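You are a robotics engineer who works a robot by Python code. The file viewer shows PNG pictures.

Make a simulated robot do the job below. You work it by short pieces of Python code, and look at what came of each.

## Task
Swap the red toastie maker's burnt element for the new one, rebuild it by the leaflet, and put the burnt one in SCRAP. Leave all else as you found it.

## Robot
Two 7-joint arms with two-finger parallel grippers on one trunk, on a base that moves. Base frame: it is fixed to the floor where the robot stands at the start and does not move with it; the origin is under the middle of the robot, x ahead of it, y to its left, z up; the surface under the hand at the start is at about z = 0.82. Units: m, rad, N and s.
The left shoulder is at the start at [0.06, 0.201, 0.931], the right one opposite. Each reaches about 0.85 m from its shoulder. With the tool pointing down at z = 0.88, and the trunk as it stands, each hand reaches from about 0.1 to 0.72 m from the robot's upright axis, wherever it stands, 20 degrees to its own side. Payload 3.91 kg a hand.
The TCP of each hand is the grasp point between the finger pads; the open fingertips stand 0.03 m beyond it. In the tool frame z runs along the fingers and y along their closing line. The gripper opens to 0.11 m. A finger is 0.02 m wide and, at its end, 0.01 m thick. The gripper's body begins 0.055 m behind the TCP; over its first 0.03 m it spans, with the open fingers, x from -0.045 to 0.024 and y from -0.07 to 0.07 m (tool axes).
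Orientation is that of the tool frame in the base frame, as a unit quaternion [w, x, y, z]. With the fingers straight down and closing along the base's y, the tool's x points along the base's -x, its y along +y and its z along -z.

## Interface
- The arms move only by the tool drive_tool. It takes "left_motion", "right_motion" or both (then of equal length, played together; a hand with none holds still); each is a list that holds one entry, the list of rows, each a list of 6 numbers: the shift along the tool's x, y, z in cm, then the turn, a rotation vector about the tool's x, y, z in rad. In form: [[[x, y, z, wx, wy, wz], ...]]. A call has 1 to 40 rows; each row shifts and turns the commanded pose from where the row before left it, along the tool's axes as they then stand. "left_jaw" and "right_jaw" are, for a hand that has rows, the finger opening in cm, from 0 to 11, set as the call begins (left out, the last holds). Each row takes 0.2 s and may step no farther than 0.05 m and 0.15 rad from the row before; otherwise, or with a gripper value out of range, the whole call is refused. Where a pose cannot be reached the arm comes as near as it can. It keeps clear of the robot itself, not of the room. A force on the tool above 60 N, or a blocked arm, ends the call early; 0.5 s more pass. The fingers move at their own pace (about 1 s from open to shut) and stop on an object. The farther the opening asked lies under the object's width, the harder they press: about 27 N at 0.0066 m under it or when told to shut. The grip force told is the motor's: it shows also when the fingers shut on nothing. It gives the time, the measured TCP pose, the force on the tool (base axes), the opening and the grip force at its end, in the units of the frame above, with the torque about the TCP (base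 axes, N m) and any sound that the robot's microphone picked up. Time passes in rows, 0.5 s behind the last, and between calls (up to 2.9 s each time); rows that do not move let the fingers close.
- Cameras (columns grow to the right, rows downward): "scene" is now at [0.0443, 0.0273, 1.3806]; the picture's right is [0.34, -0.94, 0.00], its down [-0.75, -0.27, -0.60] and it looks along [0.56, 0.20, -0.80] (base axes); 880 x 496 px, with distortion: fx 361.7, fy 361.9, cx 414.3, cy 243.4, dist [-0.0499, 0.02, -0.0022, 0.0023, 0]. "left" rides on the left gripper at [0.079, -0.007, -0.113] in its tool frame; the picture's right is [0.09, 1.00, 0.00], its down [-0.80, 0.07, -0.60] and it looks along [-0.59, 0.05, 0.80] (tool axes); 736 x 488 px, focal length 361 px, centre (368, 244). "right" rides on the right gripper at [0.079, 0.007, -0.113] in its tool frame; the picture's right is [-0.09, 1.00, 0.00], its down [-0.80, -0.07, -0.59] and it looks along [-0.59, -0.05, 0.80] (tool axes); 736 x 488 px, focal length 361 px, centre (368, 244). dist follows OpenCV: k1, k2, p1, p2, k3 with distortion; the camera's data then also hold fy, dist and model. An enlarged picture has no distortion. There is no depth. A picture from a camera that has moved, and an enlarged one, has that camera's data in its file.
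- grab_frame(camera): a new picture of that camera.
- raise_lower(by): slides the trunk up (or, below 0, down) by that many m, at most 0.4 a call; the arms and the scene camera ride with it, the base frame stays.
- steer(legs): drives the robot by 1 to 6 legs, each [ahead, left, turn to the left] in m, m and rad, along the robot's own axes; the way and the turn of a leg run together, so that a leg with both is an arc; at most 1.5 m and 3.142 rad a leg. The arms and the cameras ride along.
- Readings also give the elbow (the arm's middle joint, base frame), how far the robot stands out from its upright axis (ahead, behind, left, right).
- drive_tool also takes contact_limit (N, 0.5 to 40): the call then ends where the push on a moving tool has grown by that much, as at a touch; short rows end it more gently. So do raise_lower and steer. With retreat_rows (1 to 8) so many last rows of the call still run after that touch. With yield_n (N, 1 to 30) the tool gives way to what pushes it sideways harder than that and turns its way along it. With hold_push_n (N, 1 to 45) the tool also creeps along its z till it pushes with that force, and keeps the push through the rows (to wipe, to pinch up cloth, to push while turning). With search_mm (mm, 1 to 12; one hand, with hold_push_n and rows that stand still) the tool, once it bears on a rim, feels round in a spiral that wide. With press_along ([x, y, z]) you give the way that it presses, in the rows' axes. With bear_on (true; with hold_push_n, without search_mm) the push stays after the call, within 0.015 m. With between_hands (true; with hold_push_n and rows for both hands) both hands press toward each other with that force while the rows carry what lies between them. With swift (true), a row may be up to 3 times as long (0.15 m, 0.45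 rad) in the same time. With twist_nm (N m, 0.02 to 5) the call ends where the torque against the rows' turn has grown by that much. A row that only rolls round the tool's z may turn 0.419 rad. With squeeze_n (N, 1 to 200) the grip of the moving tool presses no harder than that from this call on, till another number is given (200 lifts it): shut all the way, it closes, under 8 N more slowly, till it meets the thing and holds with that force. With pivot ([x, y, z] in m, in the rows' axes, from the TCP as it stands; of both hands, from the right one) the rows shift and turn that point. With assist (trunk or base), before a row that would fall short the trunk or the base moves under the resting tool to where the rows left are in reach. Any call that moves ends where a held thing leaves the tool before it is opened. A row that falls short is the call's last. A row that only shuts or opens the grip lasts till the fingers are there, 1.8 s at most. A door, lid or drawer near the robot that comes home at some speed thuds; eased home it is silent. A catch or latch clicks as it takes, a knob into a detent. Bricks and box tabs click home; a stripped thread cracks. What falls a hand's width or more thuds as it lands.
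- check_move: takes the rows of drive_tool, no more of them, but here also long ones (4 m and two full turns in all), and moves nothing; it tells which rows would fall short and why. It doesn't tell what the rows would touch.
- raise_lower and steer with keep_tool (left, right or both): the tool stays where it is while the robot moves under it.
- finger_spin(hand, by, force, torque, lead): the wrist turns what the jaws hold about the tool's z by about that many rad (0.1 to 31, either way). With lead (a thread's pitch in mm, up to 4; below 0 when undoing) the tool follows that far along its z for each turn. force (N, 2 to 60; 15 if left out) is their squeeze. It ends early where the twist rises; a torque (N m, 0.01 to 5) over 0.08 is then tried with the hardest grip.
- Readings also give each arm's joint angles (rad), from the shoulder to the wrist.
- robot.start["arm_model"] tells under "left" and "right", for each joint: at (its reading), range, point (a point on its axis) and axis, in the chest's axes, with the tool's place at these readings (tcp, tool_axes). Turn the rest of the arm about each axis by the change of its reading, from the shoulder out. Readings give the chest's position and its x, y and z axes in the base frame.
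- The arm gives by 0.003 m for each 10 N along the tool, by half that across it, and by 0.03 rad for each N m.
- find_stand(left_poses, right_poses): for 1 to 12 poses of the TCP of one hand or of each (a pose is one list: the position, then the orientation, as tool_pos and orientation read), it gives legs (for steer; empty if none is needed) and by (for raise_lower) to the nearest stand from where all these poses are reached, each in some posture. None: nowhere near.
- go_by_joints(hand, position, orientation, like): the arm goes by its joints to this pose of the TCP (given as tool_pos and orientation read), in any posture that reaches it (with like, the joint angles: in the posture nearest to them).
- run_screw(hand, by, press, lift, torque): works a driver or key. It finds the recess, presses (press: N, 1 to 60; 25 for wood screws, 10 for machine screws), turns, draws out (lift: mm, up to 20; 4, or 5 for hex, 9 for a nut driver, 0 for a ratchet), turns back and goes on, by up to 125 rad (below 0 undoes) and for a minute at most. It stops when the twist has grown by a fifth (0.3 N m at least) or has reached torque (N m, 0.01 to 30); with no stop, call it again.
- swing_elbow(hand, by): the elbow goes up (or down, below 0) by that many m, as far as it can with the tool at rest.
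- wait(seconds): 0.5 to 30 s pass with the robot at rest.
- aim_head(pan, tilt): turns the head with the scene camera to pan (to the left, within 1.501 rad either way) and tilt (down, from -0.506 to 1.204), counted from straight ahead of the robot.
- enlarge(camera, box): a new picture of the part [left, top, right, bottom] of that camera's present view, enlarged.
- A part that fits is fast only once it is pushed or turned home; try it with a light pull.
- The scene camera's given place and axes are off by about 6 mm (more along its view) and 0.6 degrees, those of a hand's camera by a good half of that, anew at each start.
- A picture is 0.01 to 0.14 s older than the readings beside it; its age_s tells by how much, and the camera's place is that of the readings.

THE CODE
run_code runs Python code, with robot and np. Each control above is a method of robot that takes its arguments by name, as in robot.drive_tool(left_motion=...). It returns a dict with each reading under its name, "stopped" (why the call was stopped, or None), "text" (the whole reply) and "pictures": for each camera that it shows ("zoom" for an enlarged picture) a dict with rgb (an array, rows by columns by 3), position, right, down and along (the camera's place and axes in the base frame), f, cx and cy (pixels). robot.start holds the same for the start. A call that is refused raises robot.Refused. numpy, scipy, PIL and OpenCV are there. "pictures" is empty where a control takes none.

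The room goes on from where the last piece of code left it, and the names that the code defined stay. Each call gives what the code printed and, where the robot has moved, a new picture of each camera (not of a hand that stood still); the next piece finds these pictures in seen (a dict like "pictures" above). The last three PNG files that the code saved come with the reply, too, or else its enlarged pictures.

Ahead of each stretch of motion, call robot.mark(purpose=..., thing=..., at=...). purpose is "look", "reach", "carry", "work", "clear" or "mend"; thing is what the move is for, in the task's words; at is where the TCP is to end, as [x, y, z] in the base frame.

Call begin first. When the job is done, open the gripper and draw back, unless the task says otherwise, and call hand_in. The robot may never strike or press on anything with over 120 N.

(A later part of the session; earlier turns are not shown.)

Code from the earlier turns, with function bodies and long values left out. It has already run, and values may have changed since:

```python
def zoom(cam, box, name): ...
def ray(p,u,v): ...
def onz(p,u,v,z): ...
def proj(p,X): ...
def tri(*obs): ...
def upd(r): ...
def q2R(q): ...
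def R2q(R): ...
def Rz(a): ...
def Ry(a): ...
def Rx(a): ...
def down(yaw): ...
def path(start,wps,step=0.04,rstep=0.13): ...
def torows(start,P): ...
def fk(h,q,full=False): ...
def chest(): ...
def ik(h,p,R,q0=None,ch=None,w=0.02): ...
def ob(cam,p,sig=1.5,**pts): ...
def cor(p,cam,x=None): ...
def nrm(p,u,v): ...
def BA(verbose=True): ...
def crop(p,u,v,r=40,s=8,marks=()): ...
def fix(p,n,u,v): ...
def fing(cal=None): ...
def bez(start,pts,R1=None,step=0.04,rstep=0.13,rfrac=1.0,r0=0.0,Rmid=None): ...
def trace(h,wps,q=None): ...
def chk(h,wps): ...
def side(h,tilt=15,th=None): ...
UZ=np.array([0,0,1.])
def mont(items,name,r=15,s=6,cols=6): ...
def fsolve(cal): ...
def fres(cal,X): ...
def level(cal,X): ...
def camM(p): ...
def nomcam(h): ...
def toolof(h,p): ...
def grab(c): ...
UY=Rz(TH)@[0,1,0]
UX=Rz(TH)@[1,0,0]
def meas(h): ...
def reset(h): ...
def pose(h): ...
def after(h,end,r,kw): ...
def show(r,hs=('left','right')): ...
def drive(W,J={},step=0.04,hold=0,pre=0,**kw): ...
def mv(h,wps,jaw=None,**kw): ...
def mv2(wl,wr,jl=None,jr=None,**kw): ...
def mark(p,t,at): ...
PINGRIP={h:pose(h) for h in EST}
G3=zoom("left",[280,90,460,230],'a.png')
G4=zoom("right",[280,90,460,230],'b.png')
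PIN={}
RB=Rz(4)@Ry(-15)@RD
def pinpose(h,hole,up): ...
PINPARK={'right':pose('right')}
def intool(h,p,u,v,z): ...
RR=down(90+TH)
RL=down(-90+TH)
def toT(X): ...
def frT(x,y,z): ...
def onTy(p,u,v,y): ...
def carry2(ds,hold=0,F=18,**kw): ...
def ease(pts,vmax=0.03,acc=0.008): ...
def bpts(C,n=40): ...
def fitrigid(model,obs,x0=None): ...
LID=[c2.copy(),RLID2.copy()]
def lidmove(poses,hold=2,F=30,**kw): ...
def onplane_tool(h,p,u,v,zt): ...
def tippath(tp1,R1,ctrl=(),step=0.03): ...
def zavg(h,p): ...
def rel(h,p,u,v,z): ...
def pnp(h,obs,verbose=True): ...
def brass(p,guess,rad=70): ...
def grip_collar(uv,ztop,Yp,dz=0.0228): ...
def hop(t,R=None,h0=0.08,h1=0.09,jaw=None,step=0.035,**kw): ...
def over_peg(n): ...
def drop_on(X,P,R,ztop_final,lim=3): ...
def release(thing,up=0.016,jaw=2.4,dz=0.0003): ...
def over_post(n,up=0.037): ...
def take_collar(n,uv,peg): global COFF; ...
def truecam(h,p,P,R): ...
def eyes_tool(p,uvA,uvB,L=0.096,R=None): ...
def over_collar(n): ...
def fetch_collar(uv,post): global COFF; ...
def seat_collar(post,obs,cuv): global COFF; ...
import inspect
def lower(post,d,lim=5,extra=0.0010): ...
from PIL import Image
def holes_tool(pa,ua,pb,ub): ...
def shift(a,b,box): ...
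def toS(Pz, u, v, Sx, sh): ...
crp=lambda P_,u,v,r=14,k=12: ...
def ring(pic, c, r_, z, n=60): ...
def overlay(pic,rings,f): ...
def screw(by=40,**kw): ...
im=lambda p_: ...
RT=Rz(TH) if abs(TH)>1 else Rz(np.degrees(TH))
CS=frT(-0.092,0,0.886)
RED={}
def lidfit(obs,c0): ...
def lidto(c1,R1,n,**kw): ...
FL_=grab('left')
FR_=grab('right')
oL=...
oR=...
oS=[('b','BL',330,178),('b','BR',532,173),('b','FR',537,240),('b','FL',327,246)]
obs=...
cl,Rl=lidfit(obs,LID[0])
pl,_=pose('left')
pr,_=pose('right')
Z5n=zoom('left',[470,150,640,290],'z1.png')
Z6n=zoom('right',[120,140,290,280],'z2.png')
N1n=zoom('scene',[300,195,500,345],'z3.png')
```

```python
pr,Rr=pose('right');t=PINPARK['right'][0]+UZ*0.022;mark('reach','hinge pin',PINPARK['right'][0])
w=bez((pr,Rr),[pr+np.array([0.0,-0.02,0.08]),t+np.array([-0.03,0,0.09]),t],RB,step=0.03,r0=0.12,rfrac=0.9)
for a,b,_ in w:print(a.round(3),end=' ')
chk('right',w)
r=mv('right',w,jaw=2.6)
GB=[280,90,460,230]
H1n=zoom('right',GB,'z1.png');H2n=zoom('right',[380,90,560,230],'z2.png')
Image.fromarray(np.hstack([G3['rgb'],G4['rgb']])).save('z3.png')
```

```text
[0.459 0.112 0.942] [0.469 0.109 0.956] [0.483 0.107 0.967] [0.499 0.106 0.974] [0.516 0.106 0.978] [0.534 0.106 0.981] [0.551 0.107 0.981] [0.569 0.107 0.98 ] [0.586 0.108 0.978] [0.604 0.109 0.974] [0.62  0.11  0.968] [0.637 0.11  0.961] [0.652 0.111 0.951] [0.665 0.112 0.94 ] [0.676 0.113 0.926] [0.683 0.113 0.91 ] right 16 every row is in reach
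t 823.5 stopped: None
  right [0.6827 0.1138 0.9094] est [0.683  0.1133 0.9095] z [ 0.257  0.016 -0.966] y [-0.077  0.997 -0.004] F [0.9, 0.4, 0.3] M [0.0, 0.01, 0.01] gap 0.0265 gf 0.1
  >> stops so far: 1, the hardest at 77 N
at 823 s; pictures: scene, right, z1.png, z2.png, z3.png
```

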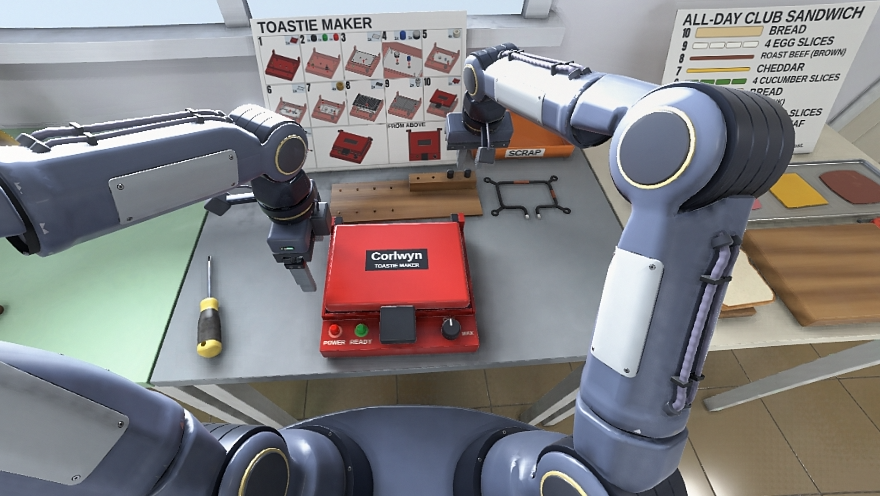

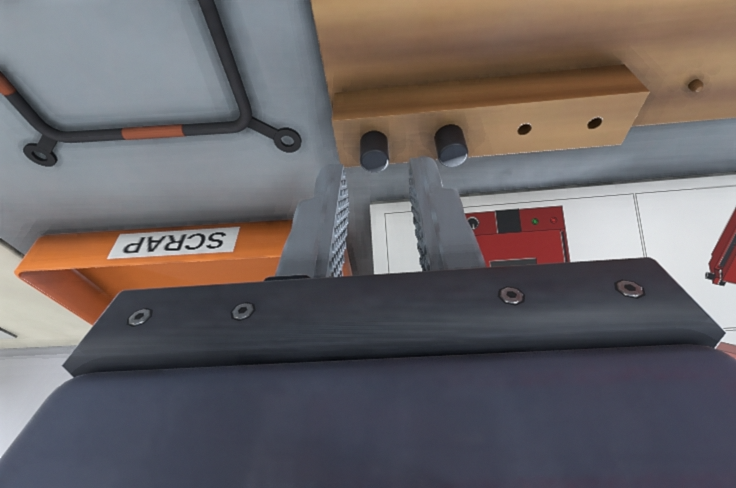

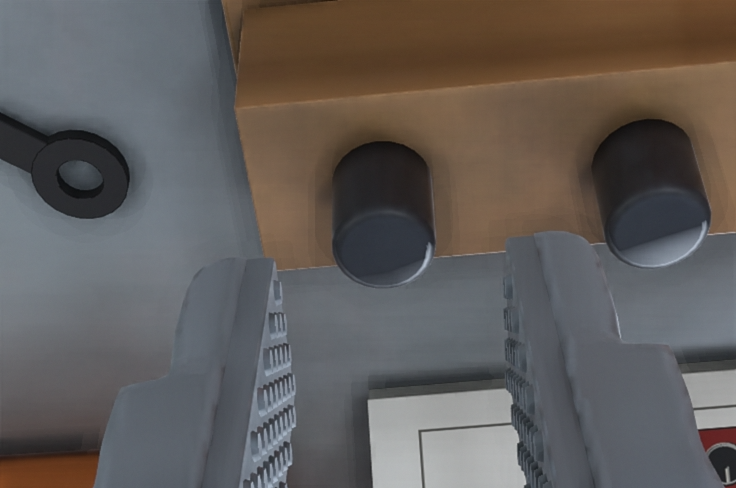

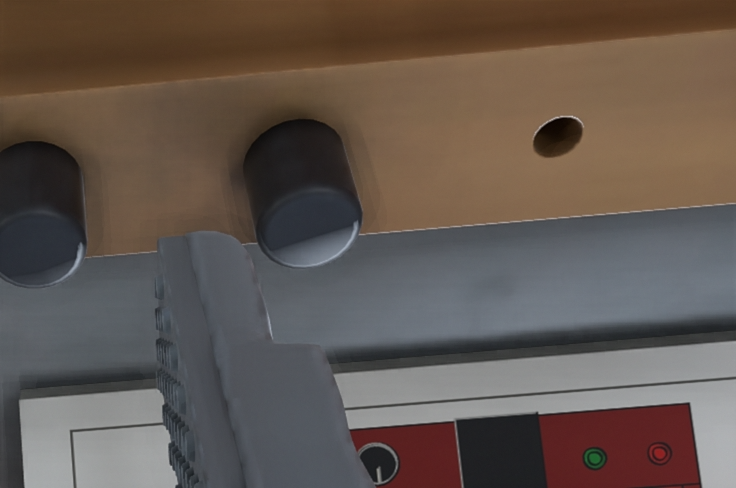

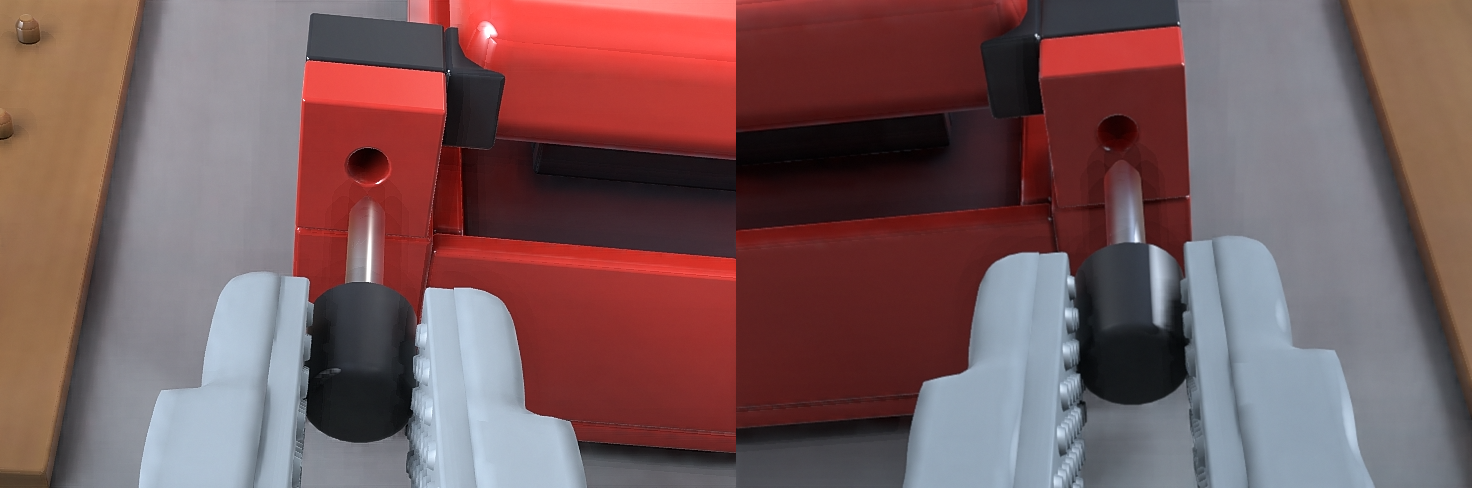

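```python
def pin_off(h,pic,u,v):
    P,R=toolof(h,pic);X=onz(cor(pic,h),u,v,0.8673);b,ax=PIN[h]
    top=b-ax*0.015
    return X-(P+R@top),top
d,top=pin_off('right',H1n,384,248);print(d,top,onplane_tool('right',G4,396,362,top[2]),onplane_tool('left',G3,359,400,PIN['left'][0][2]-0.0145))
print(toolof('right',H1n)[0],pose('right')[0]+d,PINPARK['right'][0])
```

```text
[ 0.0017 -0.0011 -0.0224] [-0.0002 -0.      0.0206] [-0.0008 -0.0002  0.0206] [-0.0004 -0.0001  0.0188]
[0.6829 0.1145 0.9095] [0.6847 0.1122 0.8871] [0.6834 0.1128 0.8876]
at 823 s; pictures: none, as the robot has not moved
```

```python
t=np.array([0.6843,0.1128,0.8873])
r=mv('right',[(t+UZ*0.006,RB,0.008),(t,RB,0.004)])
r=mv('right',[(None,None)]*3,jaw=0)
H3n=zoom('right',GB,'z2.png')
assert 0.010<r['right_finger_gap']<0.016
p,R=pose('right');mark('carry','hinge pin',PINGRIP['right'][0])
r=mv('right',[(p+UZ*0.004,R,0.004),(p+UZ*0.032,R,0.01)],contact_limit=15)
H4n=zoom('right',GB,'z1.png')
```

```text
t 824.8 stopped: None
  right [0.6855 0.1123 0.8882] est [0.6847 0.1126 0.8876] z [ 0.257  0.021 -0.966] y [-0.068  0.998  0.004] F [0.5, -1.0, 0.3] M [0.02, 0.01, 0.0] gap 0.0265 gf 0.1
  >> stops so far: 1, the hardest at 77 N
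t 826.0 stopped: None
  right [0.6842 0.1131 0.8879] est [0.6846 0.1127 0.8877] z [ 0.264  0.019 -0.964] y [-0.066  0.998  0.002] F [-0.4, -0.3, 0.6] M [-0.01, -0.03, 0.03] gap 0.0121 gf 26.9
  >> left_mean force: [0.2, 0.22, 0.11]
  >> right_mean force: [-0.08, -0.19, -0.07]
  >> stops so far: 1, the hardest at 77 N
t 827.8 stopped: None
  right [0.6849 0.1129 0.9207] est [0.6847 0.1128 0.9199] z [ 0.264  0.02  -0.964] y [-0.068  0.998  0.002] F [1.3, 0.3, -0.3] M [0.01, 0.02, -0.01] gap 0.0121 gf 26.9
  >> stops so far: 1, the hardest at 77 N
at 828 s; pictures: scene, right, z2.png, z1.png
```

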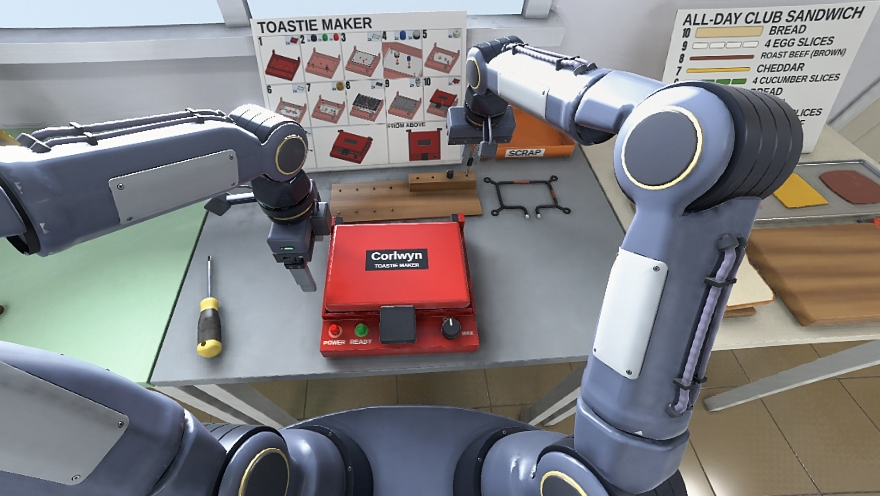

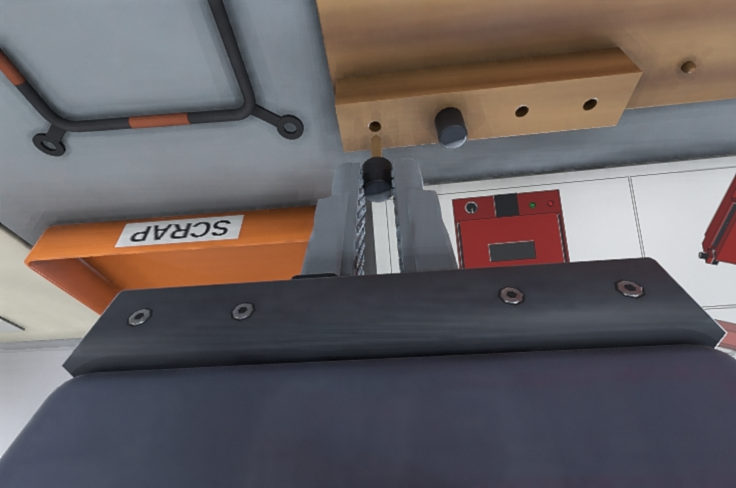

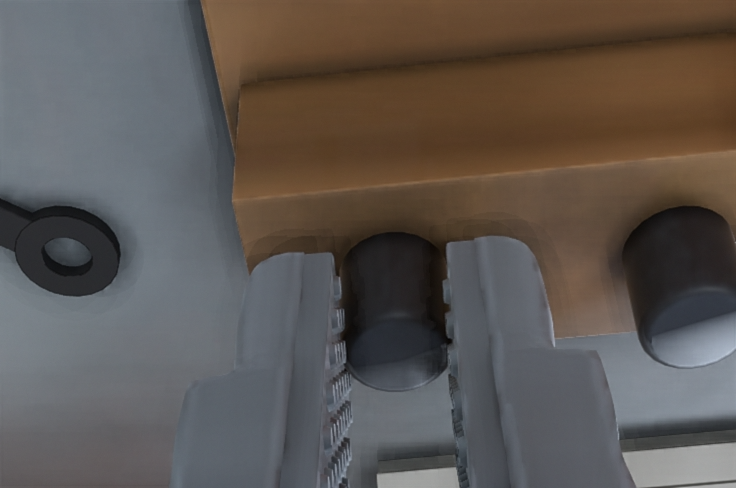

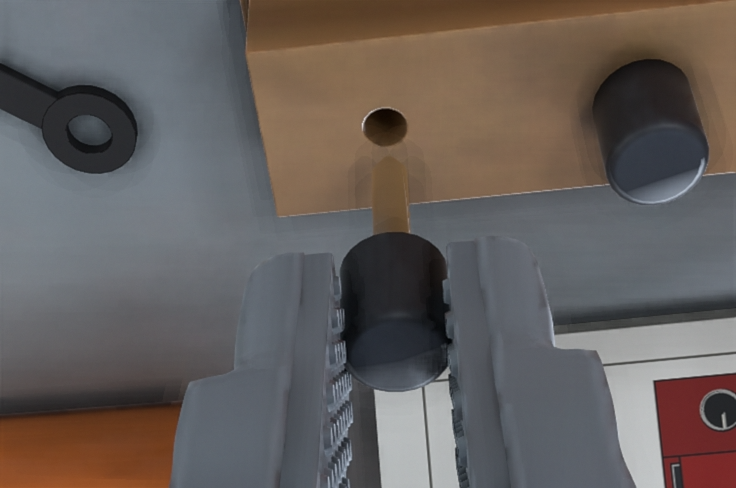

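```python
p,R=pose('right');RSr=side('right')
t=PINGRIP['right'][0]-UY*0.032-UZ*0.001
w=bez((p,R),[p+np.array([-0.01,-0.01,0.05]),np.array([0.58,-0.01,0.96]),t-UY*0.05+UZ*0.003,t],RSr,step=0.025,r0=0.06,rfrac=0.85)
b,ax=PIN['right'];tipr=b+ax*0.026
for a,Rq,_ in w:print(a.round(3),(a+Rq@tipr).round(3),(a+Rq@np.array([-0.045,0.07,-0.055])).round(3),(a+Rq@np.array([-0.045,-0.07,-0.055])).round(3))
chk('right',w)
```

```text
[0.681 0.109 0.929] [0.687 0.11  0.868] [0.706 0.181 0.994] [0.715 0.041 0.994]
[0.676 0.103 0.936] [0.678 0.107 0.876] [0.708 0.17  1.003] [0.709 0.03  0.996]
[0.67  0.097 0.942] [0.668 0.104 0.881] [0.711 0.156 1.01 ] [0.702 0.017 0.993]
[0.663 0.089 0.945] [0.657 0.101 0.885] [0.714 0.14  1.014] [0.692 0.004 0.988]
[0.655 0.082 0.947] [0.646 0.098 0.889] [0.715 0.124 1.015] [ 0.682 -0.008  0.982]
[0.648 0.074 0.948] [0.635 0.096 0.892] [0.715 0.107 1.013] [ 0.669 -0.019  0.975]
[0.64  0.067 0.948] [0.625 0.093 0.895] [0.715 0.091 1.01 ] [ 0.656 -0.029  0.967]
[0.632 0.06  0.947] [0.615 0.091 0.897] [0.712 0.074 1.004] [ 0.642 -0.038  0.959]
[0.624 0.053 0.946] [0.606 0.089 0.899] [0.709 0.057 0.997] [ 0.627 -0.046  0.949]
[0.615 0.047 0.943] [0.597 0.087 0.901] [0.704 0.041 0.988] [ 0.612 -0.052  0.94 ]
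[0.607 0.042 0.94 ] [0.588 0.086 0.902] [0.698 0.026 0.977] [ 0.595 -0.057  0.93 ]
[0.598 0.037 0.936] [0.58  0.085 0.902] [0.691 0.012 0.964] [ 0.579 -0.06   0.921]
[0.59  0.033 0.93 ] [0.573 0.084 0.902] [ 0.682 -0.     0.949] [ 0.562 -0.061  0.911]
[0.581 0.03  0.924] [0.567 0.085 0.901] [ 0.672 -0.011  0.934] [ 0.545 -0.059  0.901]
[0.573 0.03  0.917] [0.561 0.086 0.899] [ 0.661 -0.018  0.917] [ 0.528 -0.055  0.891]
[0.566 0.031 0.91 ] [0.557 0.09  0.896] [ 0.649 -0.023  0.899] [ 0.513 -0.049  0.881]
[0.559 0.035 0.902] [0.554 0.095 0.893] [ 0.637 -0.024  0.882] [ 0.498 -0.039  0.873]
[0.554 0.041 0.895] [0.552 0.101 0.89 ] [ 0.627 -0.021  0.866] [ 0.487 -0.027  0.866]
[0.551 0.049 0.889] [0.548 0.11  0.884] [ 0.623 -0.013  0.86 ] [ 0.483 -0.019  0.86 ]
[0.548 0.058 0.885] [0.546 0.119 0.88 ] [ 0.621 -0.004  0.856] [ 0.481 -0.009  0.856]
[0.548 0.069 0.883] [0.545 0.13  0.878] [0.62  0.007 0.854] [0.48  0.001 0.854]
right 21 every row is in reach
at 828 s; pictures: scene
```

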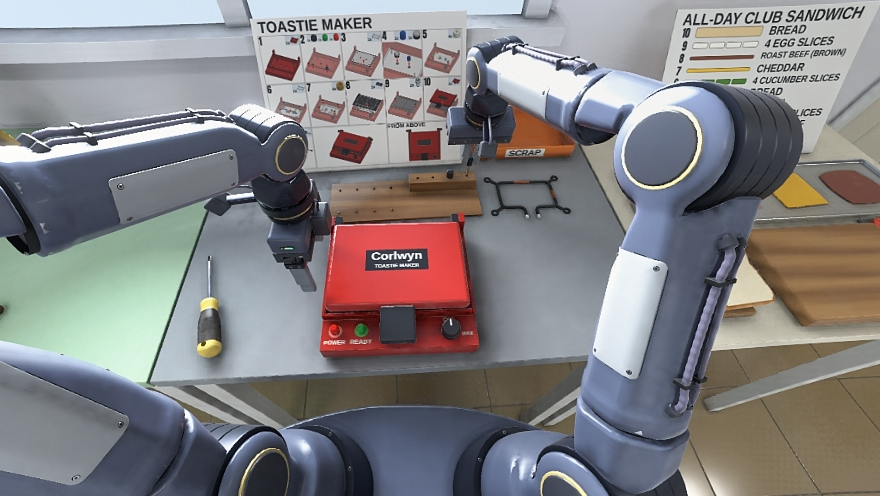

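```python
r=mv('right',w)
H1n=zoom('right',GB,'z1.png');H2n=zoom('right',[345,90,405,160],'z2.png');V1=zoom('scene',[440,200,500,240],'z3.png')
```

```text
t 832.5 stopped: None
  right [0.547  0.0695 0.8828] est [0.5474 0.069  0.8834] z [-0.041  0.965 -0.261] y [ 0.999  0.042 -0.   ] F [-0.3, -1.3, 0.0] M [0.02, 0.01, -0.01] gap 0.0121 gf 27.3
  >> stops so far: 1, the hardest at 77 N
at 833 s; pictures: scene, right, z1.png, z2.png, z3.png
```

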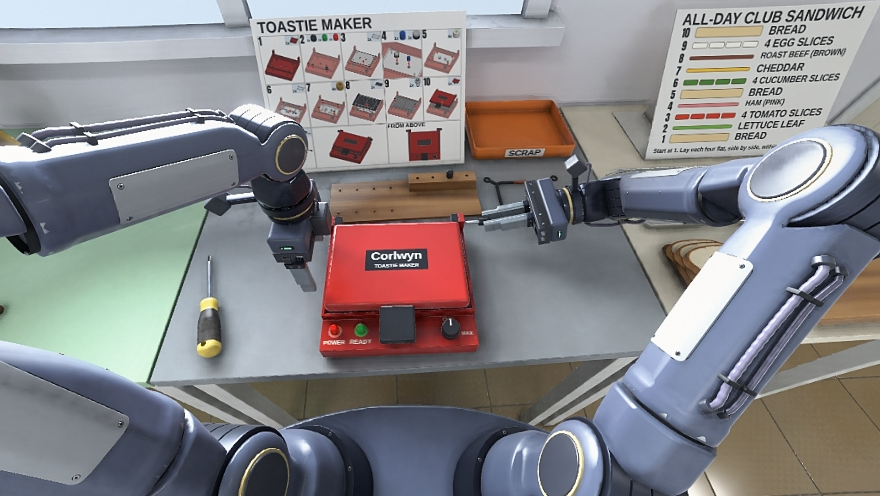

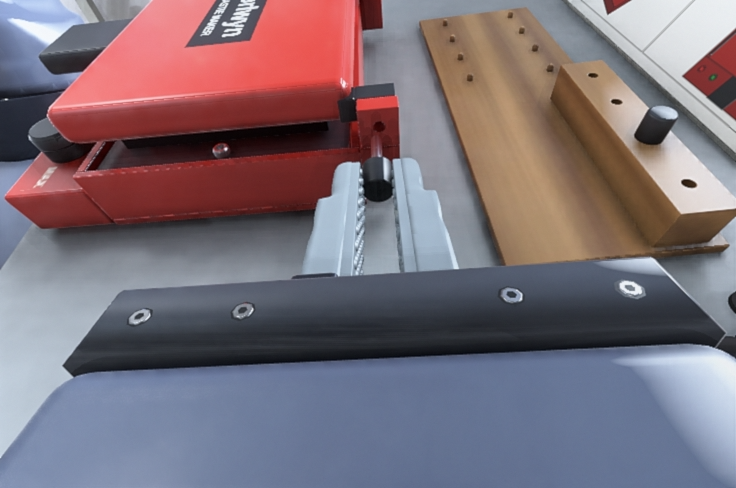

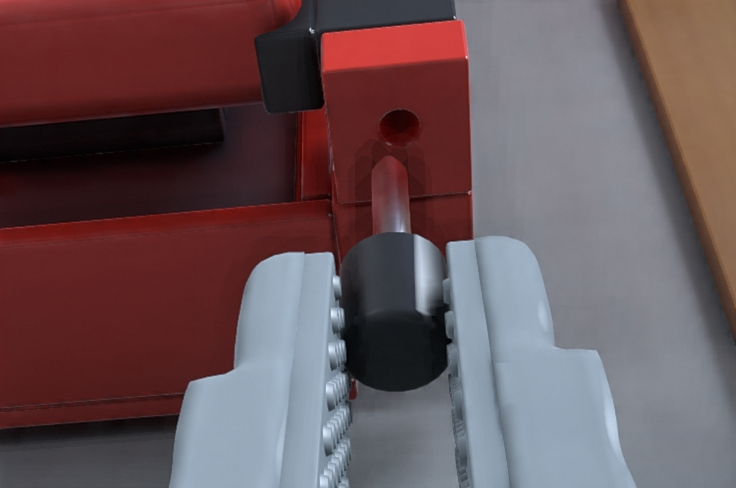

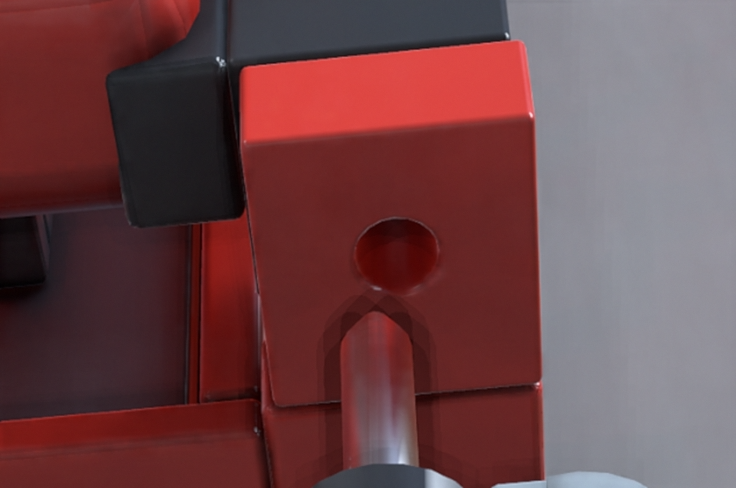

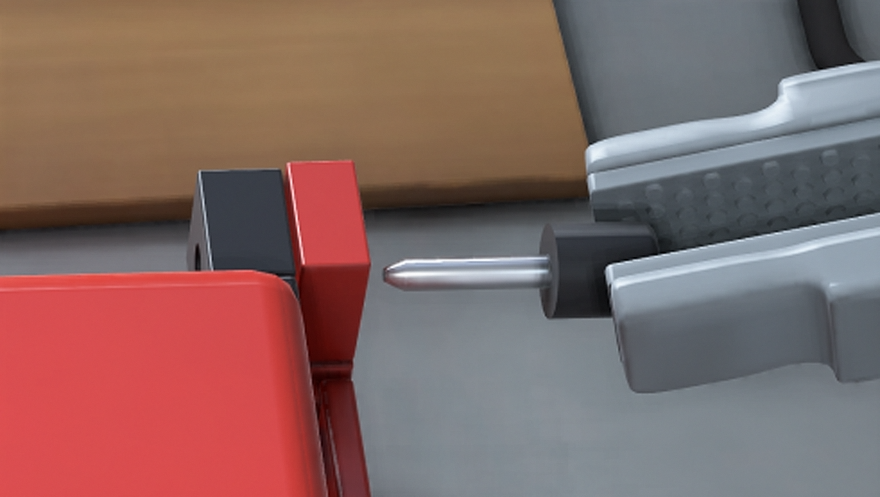

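```python
cs=cor(V1,'scene');ch=cor(H2n,'right')
ob=tri((cs,353,160),(ch,532,116));of=tri((cs,370,264),(ch,244,141));ib=tri((cs,287,162),(ch,524,41))
tp=tri((cs,385,275),(ch,377,319));print(ob,of,ib,tp)
off=np.mean([ob[0]-RED['Rob'],of[0]-RED['Rof'],ib[0]-RED['Rib']],0);print(off)
hole=RED['Rh']+off;print('hole px',proj(ch,hole))
print('tip T',toT(tp[0]-off))
hb=tri((cs,548,271),(cor(H1n,'right'),393,276));print('head base T',toT(hb[0]-off),hb[1])
```

```text
(array([0.5561, 0.1363, 0.8884]), [0.0005, 0.0005]) (array([0.5366, 0.1354, 0.8885]), [0.0005, 0.0005]) (array([0.5558, 0.1459, 0.8883]), [0.0005, 0.0005]) (array([0.5447, 0.1312, 0.8765]), [0.0003, 0.0003])
[ 0.0018  0.0004 -0.0006]
hole px [402.8129 253.7441]
tip T [-0.0018 -0.1244  0.8772]
head base T [-0.0019 -0.1483  0.8768] [0.0006, 0.0006]
at 833 s; pictures: none, as the robot has not moved
```

```python
p,R=pose('right');Pm=toolof('right',H1n)[0];print(p,Pm,meas('right')[0])
q=0.5*(p+0.5*(Pm+meas('right')[0]))+UX*0.0012+UZ*0.0016
mark('work','hinge pin',q+UY*0.0283)
r=mv('right',[(q+UY*0.002,RSr,0.0015),(None,None),(q+UY*0.0325,RSr,0.003)],contact_limit=12)
print('advance',(pose('right')[0]-q)@UY)
H1n=zoom('right',GB,'z1.png');V1=zoom('scene',[440,200,500,240],'z3.png')
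```

```text
[0.5474 0.069  0.8834] [0.5468 0.0702 0.8833] [0.547  0.0695 0.8828]
t 835.6 stopped: None
  right [0.5476 0.098  0.8853] est [0.5471 0.1019 0.8848] z [-0.035  0.964 -0.262] y [ 0.999  0.037 -0.   ] F [2.5, -3.9, 0.4] M [-0.03, -0.02, -0.06] gap 0.012 gf 27.2
  >> stops so far: 1, the hardest at 77 N
advance 0.032499999999999994
at 836 s; pictures: scene, right, z1.png, z3.png
```

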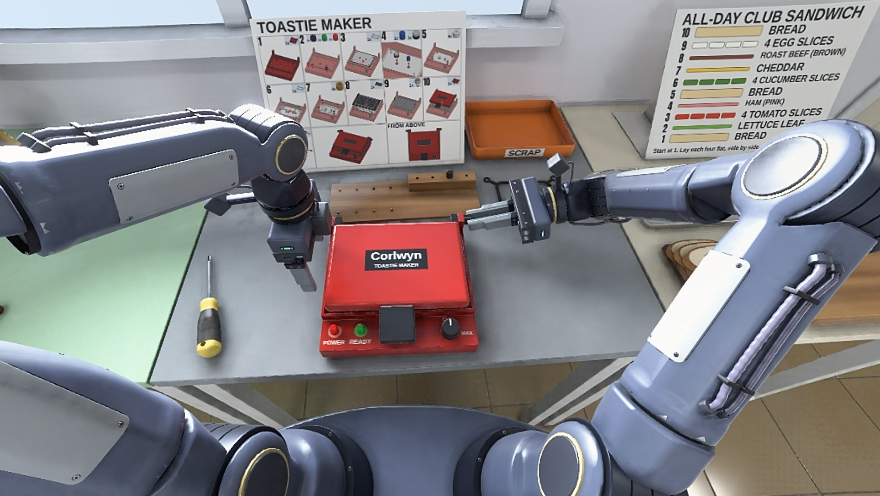

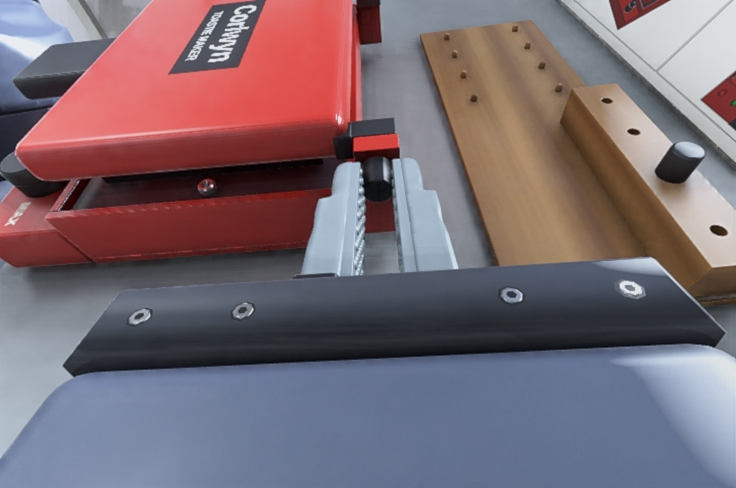

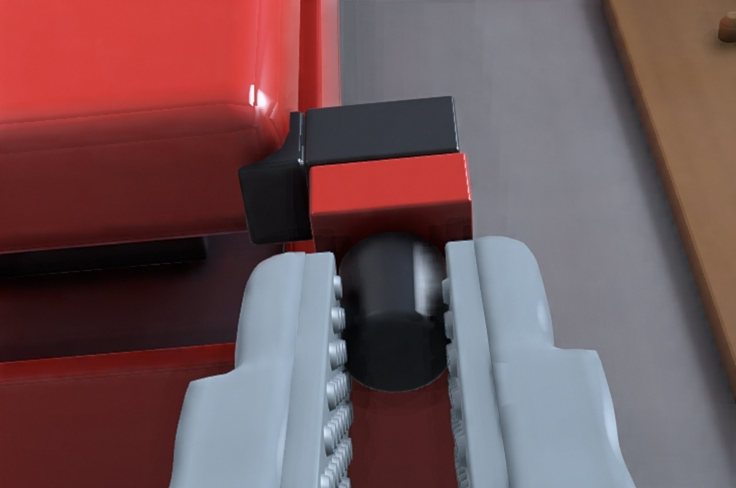

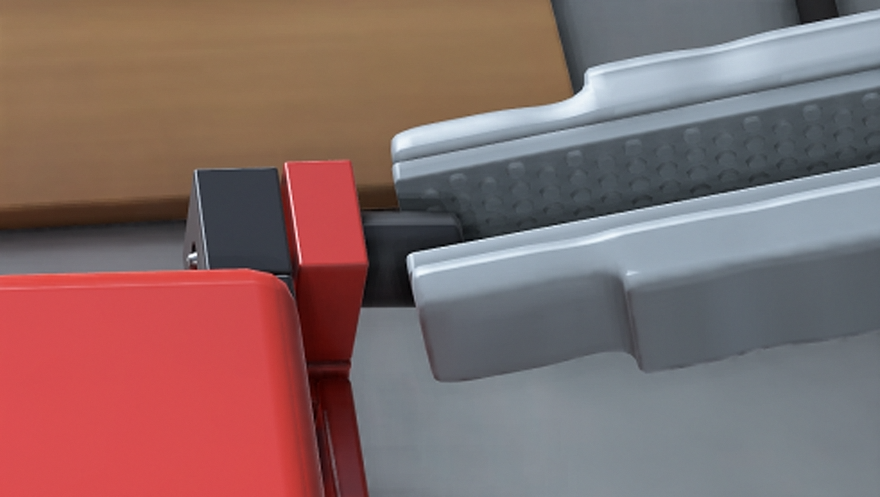

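```python
p,R=pose('right');m0=meas('right')[0]
r=mv('right',[(p+UY*0.003,R,0.001)],contact_limit=6,hold=2)
print((meas('right')[0]-m0)@UY, [l for l in r['text'].split('\n') if 'sound' in l or 'heard' in l])
V1=zoom('scene',[440,200,500,240],'z3.png')
```

```text
t 836.8 stopped: stopped in row 4 (right hand): the force on the tool changed by as much as was asked; the commanded pose now lies on the row's line, as far along as the tool got
  right [0.5477 0.098  0.8854] est [0.5477 0.098  0.8854] z [-0.035  0.964 -0.262] y [ 0.999  0.036 -0.001] F [0.6, -2.8, 0.3] M [-0.02, 0.02, 0.03] gap 0.0122 gf 27.3
  >> stops so far: 1, the hardest at 77 N
  >> stopped in row 4 (right hand): the force on the tool changed by as much as was asked; the commanded pose now lies on the row's line, as far along as the tool got
4.1548185475772174e-05 []
at 837 s; pictures: scene, z3.png
```

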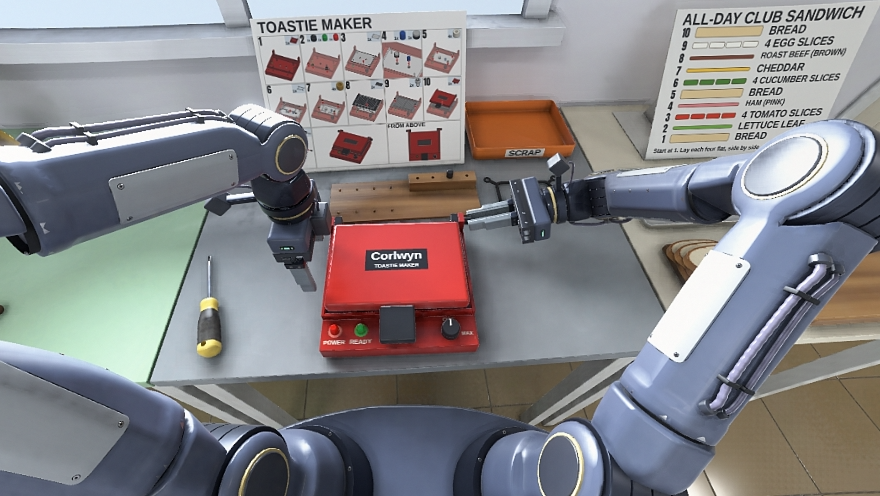

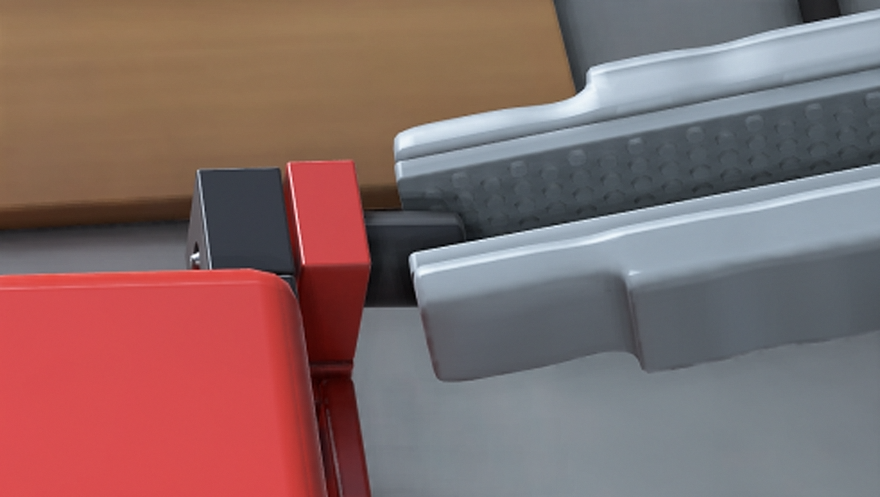

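```python
p,R=pose('right');m0=meas('right')[0]
r=mv('right',[(p-UY*0.004,R,0.0007)],contact_limit=4.5)
print((meas('right')[0]-m0)@UY)
V1=zoom('scene',[440,200,500,240],'z3.png')
```

```text
t 838.3 stopped: None
  right [0.5472 0.0963 0.8849] est [0.5475 0.0952 0.8851] z [-0.04   0.965 -0.26 ] y [ 0.999  0.04  -0.002] F [-1.3, 0.6, 0.0] M [0.01, 0.01, 0.1] gap 0.0122 gf 26.7
  >> stops so far: 1, the hardest at 77 N
-0.00167507570022962
at 838 s; pictures: scene, z3.png
```

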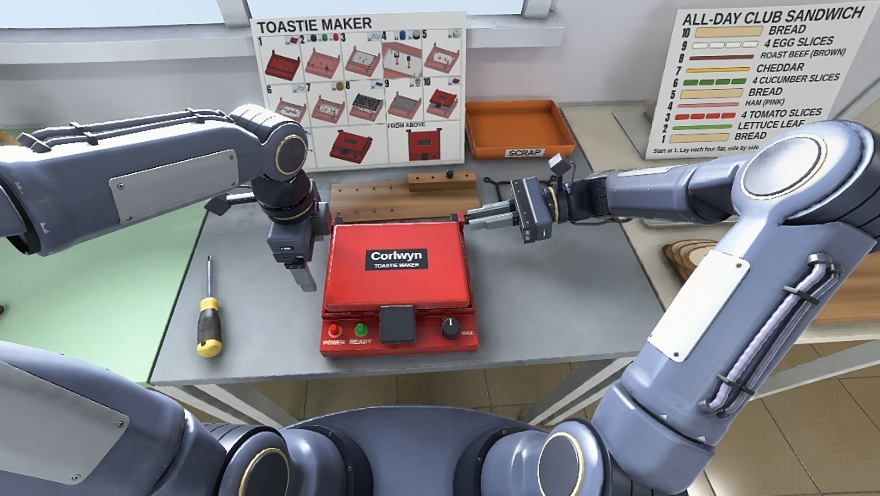

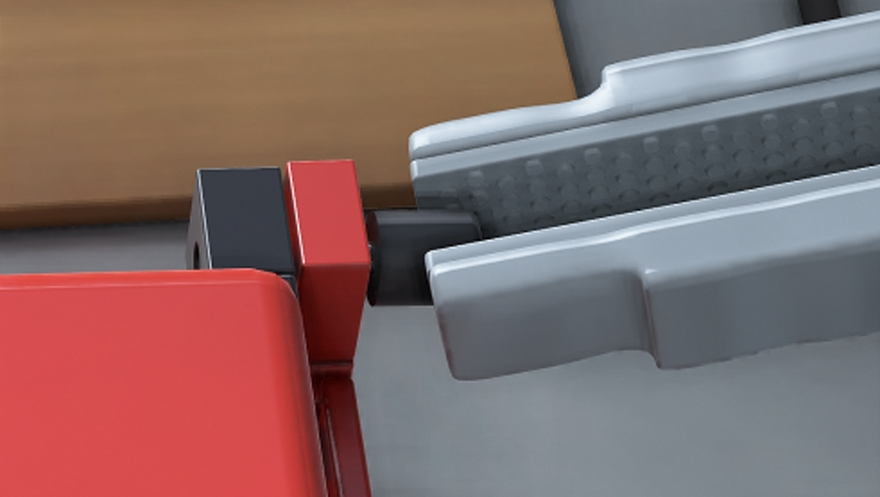

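```python
pl,Rl_=pose('left');t=PINPARK['left'][0]+UZ*0.022+np.array([0.0005,0,0]);mark('reach','hinge pin',PINPARK['left'][0])
w=bez((pl,Rl_),[pl+np.array([0.0,0.02,0.09]),t+np.array([-0.03,0.05,0.10]),t],RB,step=0.03,r0=0.1,rfrac=0.85)
for a,b,_ in w:print(a.round(3),end=' ')
chk('left',w)
```

```text
[0.448 0.384 0.945] [0.46  0.375 0.962] [0.476 0.362 0.973] [0.492 0.348 0.98 ] [0.509 0.332 0.984] [0.526 0.317 0.986] [0.542 0.301 0.987] [0.559 0.285 0.986] [0.575 0.268 0.984] [0.591 0.252 0.981] [0.607 0.236 0.977] [0.622 0.22  0.97 ] [0.637 0.204 0.963] [0.651 0.188 0.953] [0.663 0.173 0.941] [0.674 0.159 0.926] [0.682 0.148 0.908] left 17 every row is in reach
at 838 s; pictures: scene
```

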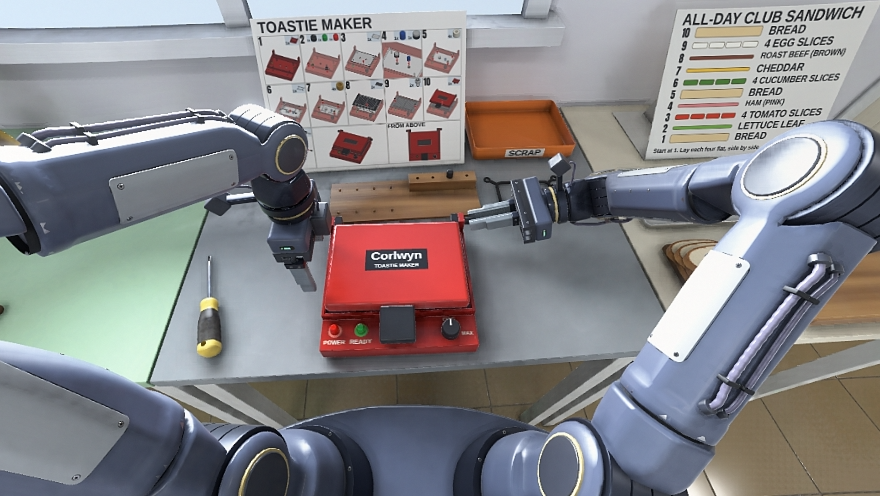

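```python
r=mv('left',w,jaw=2.6);show(r,('right',))
H1n=zoom('left',GB,'z1.png')
```

```text
t 842.2 stopped: None
  left [0.6826 0.1465 0.9067] est [0.6824 0.147  0.9074] z [ 0.256  0.018 -0.967] y [-0.069  0.998  0.001] F [-0.1, 0.6, 0.7] M [-0.01, 0.03, -0.04] gap 0.0262 gf 0.0
  >> stops so far: 1, the hardest at 77 N
t 842.2 stopped: None
  right [0.5479 0.0941 0.8853] est [0.5475 0.0952 0.8851] z [-0.037  0.965 -0.261] y [0.999 0.039 0.   ] F [0.1, 0.2, -0.8] M [0.0, 0.04, 0.04] gap 0.0122 gf 26.9
  >> stops so far: 1, the hardest at 77 N
at 842 s; pictures: scene, left, z1.png
```

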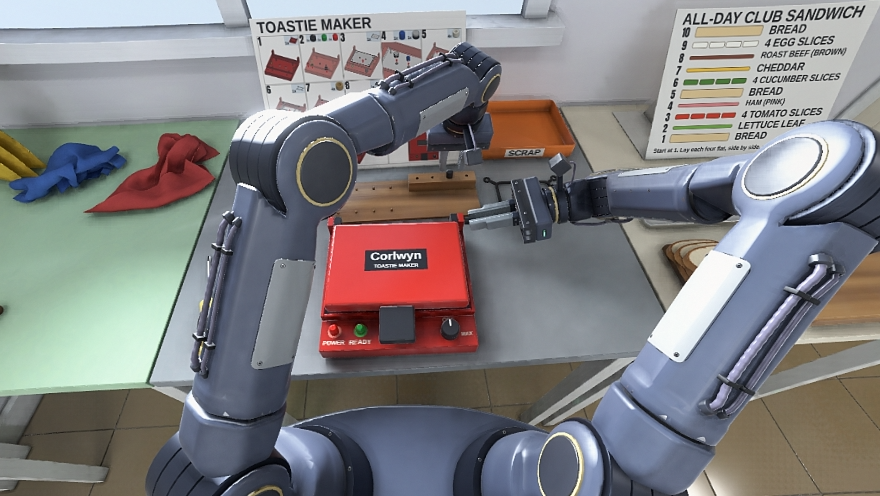

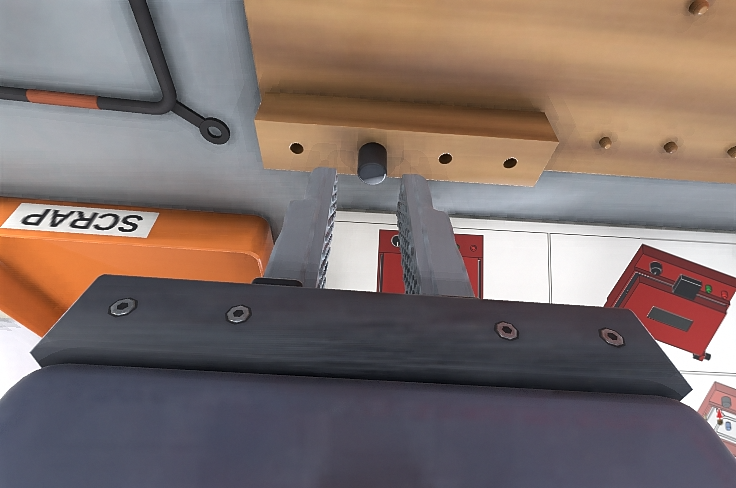

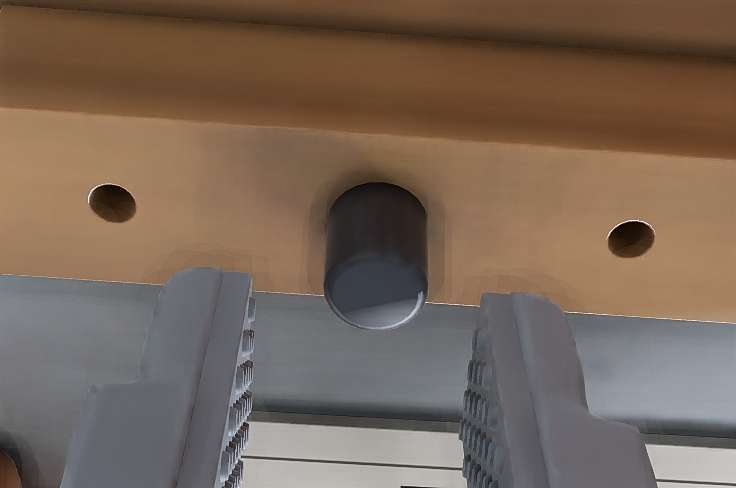

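```python
d,top=pin_off('left',H1n,375,290);Pm=0.5*(toolof('left',H1n)[0]+meas('left')[0]);print(d,Pm+d,PINPARK['left'][0])
t=0.5*(Pm+d)+0.5*PINPARK['left'][0];t[1]=(Pm+d)[1];t[2]=0.8865;print(t)
r=mv('left',[(t+UZ*0.006,RB,0.008),(t,RB,0.004)])
r=mv('left',[(None,None)]*3,jaw=0)
assert 0.010<r['left_finger_gap']<0.016
p,R=pose('left');mark('carry','hinge pin',PINGRIP['left'][0])
r=mv('left',[(p+UZ*0.004,R,0.004),(p+UZ*0.032,R,0.01)],contact_limit=15)
H4n=zoom('left',GB,'z1.png')
p,R=pose('left');RSl=side('left')
t=PINGRIP['left'][0]+UY*0.032
w=bez((p,R),[p+np.array([-0.02,0.03,0.07]),np.array([0.60,0.42,1.02]),np.array([0.54,0.52,0.93]),t+UY*0.05+UZ*0.003,t],RSl,step=0.03,r0=0.1,rfrac=0.85)
b,ax=PIN['left'];tipl=b+ax*0.026
for a,Rq,_ in w:print(a.round(3),(a+Rq@tipl).round(3),(a+Rq@np.array([-0.045,0.07,-0.055])).round(3),(a+Rq@np.array([-0.045,-0.07,-0.055])).round(3))
chk('left',w)
```

```text
[ 0.0002  0.0015 -0.0209] [0.6829 0.1479 0.8855] [0.6817 0.1476 0.8862]
[0.6823 0.1479 0.8865]
t 843.8 stopped: None
  left [0.6824 0.1471 0.8869] est [0.6823 0.1477 0.8866] z [ 0.256  0.017 -0.967] y [-0.068  0.998 -0.   ] F [-0.3, -0.1, -0.3] M [0.01, 0.01, 0.04] gap 0.0262 gf 0.1
  >> stops so far: 1, the hardest at 77 N
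t 845.0 stopped: None
  left [0.6824 0.1471 0.8871] est [0.6824 0.1475 0.8868] z [ 0.255  0.018 -0.967] y [-0.068  0.998  0.001] F [-0.7, 0.0, 0.4] M [0.05, 0.04, 0.01] gap 0.0124 gf 26.8
  >> left_mean force: [-0.21, 0.15, -0.14]
  >> right_mean force: [-0.65, 0.05, -0.05]
  >> stops so far: 1, the hardest at 77 N
t 846.9 stopped: None
  left [0.6822 0.1478 0.9209] est [0.6823 0.1476 0.9192] z [ 0.255  0.018 -0.967] y [-0.069  0.998  0.001] F [-0.4, 0.6, -0.6] M [0.0, 0.01, -0.03] gap 0.0124 gf 27.3
  >> stops so far: 1, the hardest at 77 N
[0.677 0.159 0.935] [0.682 0.159 0.876] [0.701 0.231 0.999] [0.711 0.091 0.999]
[0.671 0.174 0.946] [0.676 0.175 0.887] [0.695 0.246 1.011] [0.705 0.107 1.011]
[0.665 0.192 0.955] [0.667 0.189 0.896] [0.688 0.269 1.014] [0.706 0.13  1.021]
[0.658 0.209 0.962] [0.657 0.202 0.903] [0.68  0.292 1.013] [0.709 0.156 1.029]
[0.652 0.228 0.967] [0.647 0.216 0.909] [0.671 0.316 1.01 ] [0.71  0.184 1.035]
[0.646 0.247 0.971] [0.638 0.23  0.915] [0.661 0.339 1.006] [0.712 0.212 1.037]
[0.639 0.266 0.973] [0.629 0.244 0.919] [0.649 0.361 1.   ] [0.712 0.241 1.038]
[0.633 0.284 0.975] [0.621 0.258 0.924] [0.637 0.382 0.994] [0.711 0.27  1.036]
[0.626 0.303 0.976] [0.612 0.272 0.928] [0.625 0.403 0.987] [0.709 0.3   1.031]
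[0.619 0.322 0.976] [0.605 0.286 0.931] [0.611 0.422 0.98 ] [0.705 0.329 1.025]
[0.612 0.341 0.975] [0.598 0.301 0.934] [0.597 0.44  0.972] [0.7   0.357 1.017]
[0.605 0.36  0.973] [0.591 0.316 0.936] [0.582 0.457 0.964] [0.694 0.385 1.007]
[0.597 0.378 0.969] [0.584 0.33  0.937] [0.567 0.472 0.955] [0.687 0.413 0.996]
[0.589 0.397 0.965] [0.578 0.345 0.938] [0.552 0.487 0.946] [0.678 0.439 0.982]
[0.581 0.414 0.96 ] [0.572 0.36  0.937] [0.536 0.5   0.937] [0.668 0.464 0.967]
[0.573 0.431 0.953] [0.566 0.375 0.935] [0.52  0.512 0.927] [0.656 0.487 0.951]
[0.565 0.447 0.944] [0.561 0.39  0.931] [0.504 0.521 0.916] [0.642 0.509 0.932]
[0.556 0.462 0.933] [0.555 0.403 0.925] [0.488 0.529 0.904] [0.628 0.527 0.911]
[0.546 0.472 0.919] [0.548 0.413 0.914] [0.474 0.534 0.89 ] [0.613 0.54  0.89 ]
[0.537 0.473 0.902] [0.539 0.414 0.896] [0.464 0.535 0.873] [0.604 0.541 0.873]
[0.532 0.459 0.889] [0.535 0.4   0.883] [0.46  0.521 0.86 ] [0.6   0.527 0.86 ]
[0.532 0.44  0.885] [0.534 0.381 0.879] [0.46  0.502 0.855] [0.6   0.507 0.855]
left 22 every row is in reach
at 847 s; pictures: scene, left, z1.png
```

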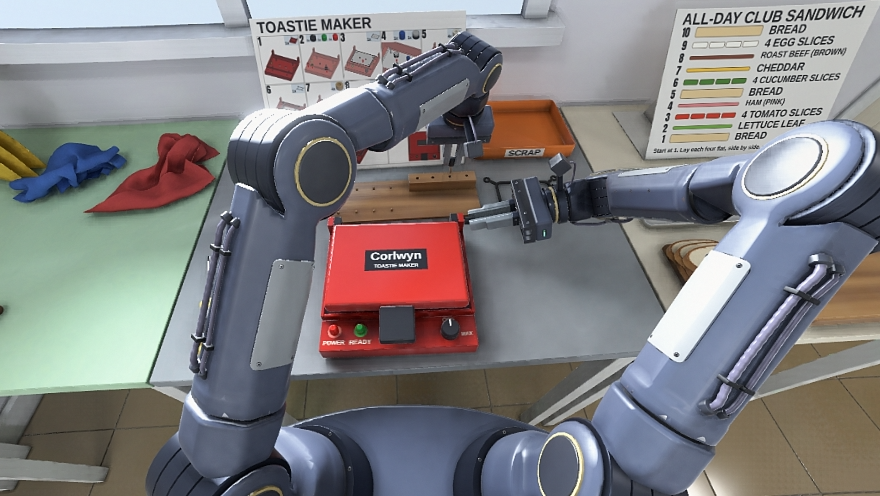

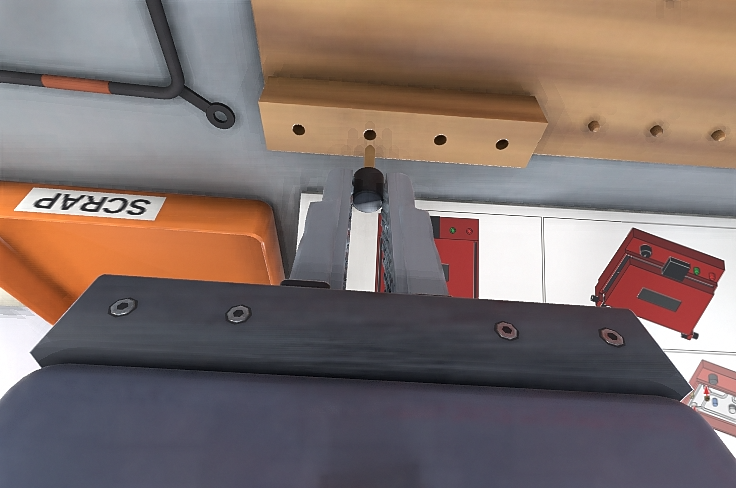

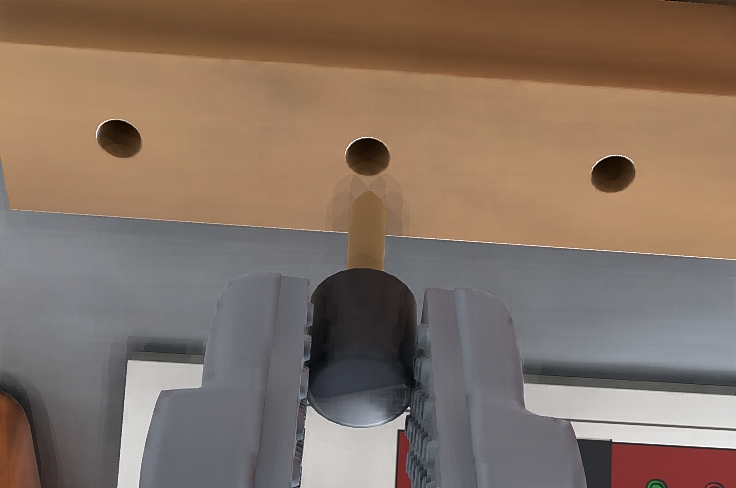

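```python
t=PINGRIP['left'][0]+UY*0.034+UZ*0.0005;t1=t+UY*0.008+UZ*0.0003
w=bez((p,R),[p+np.array([-0.02,0.03,0.07]),np.array([0.60,0.42,1.02]),np.array([0.54,0.52,0.93]),t1+UY*0.045+UZ*0.003,t1],RSl,step=0.03,r0=0.1,rfrac=0.87)+[(t,RSl,0.008)]
r=mv('left',w)
H1n=zoom('left',GB,'z1.png');H2n=zoom('left',[340,95,400,165],'z2.png');V1=zoom('scene',[300,205,360,245],'z3.png')
```

```text
t 851.7 stopped: None
  left [0.531  0.4427 0.8854] est [0.5319 0.4417 0.8852] z [ 0.035 -0.966 -0.258] y [-0.999 -0.036 -0.002] F [0.0, -0.5, -0.3] M [0.03, 0.03, 0.03] gap 0.0124 gf 26.8
  >> stops so far: 1, the hardest at 77 N
at 852 s; pictures: scene, left, z1.png, z2.png, z3.png
```

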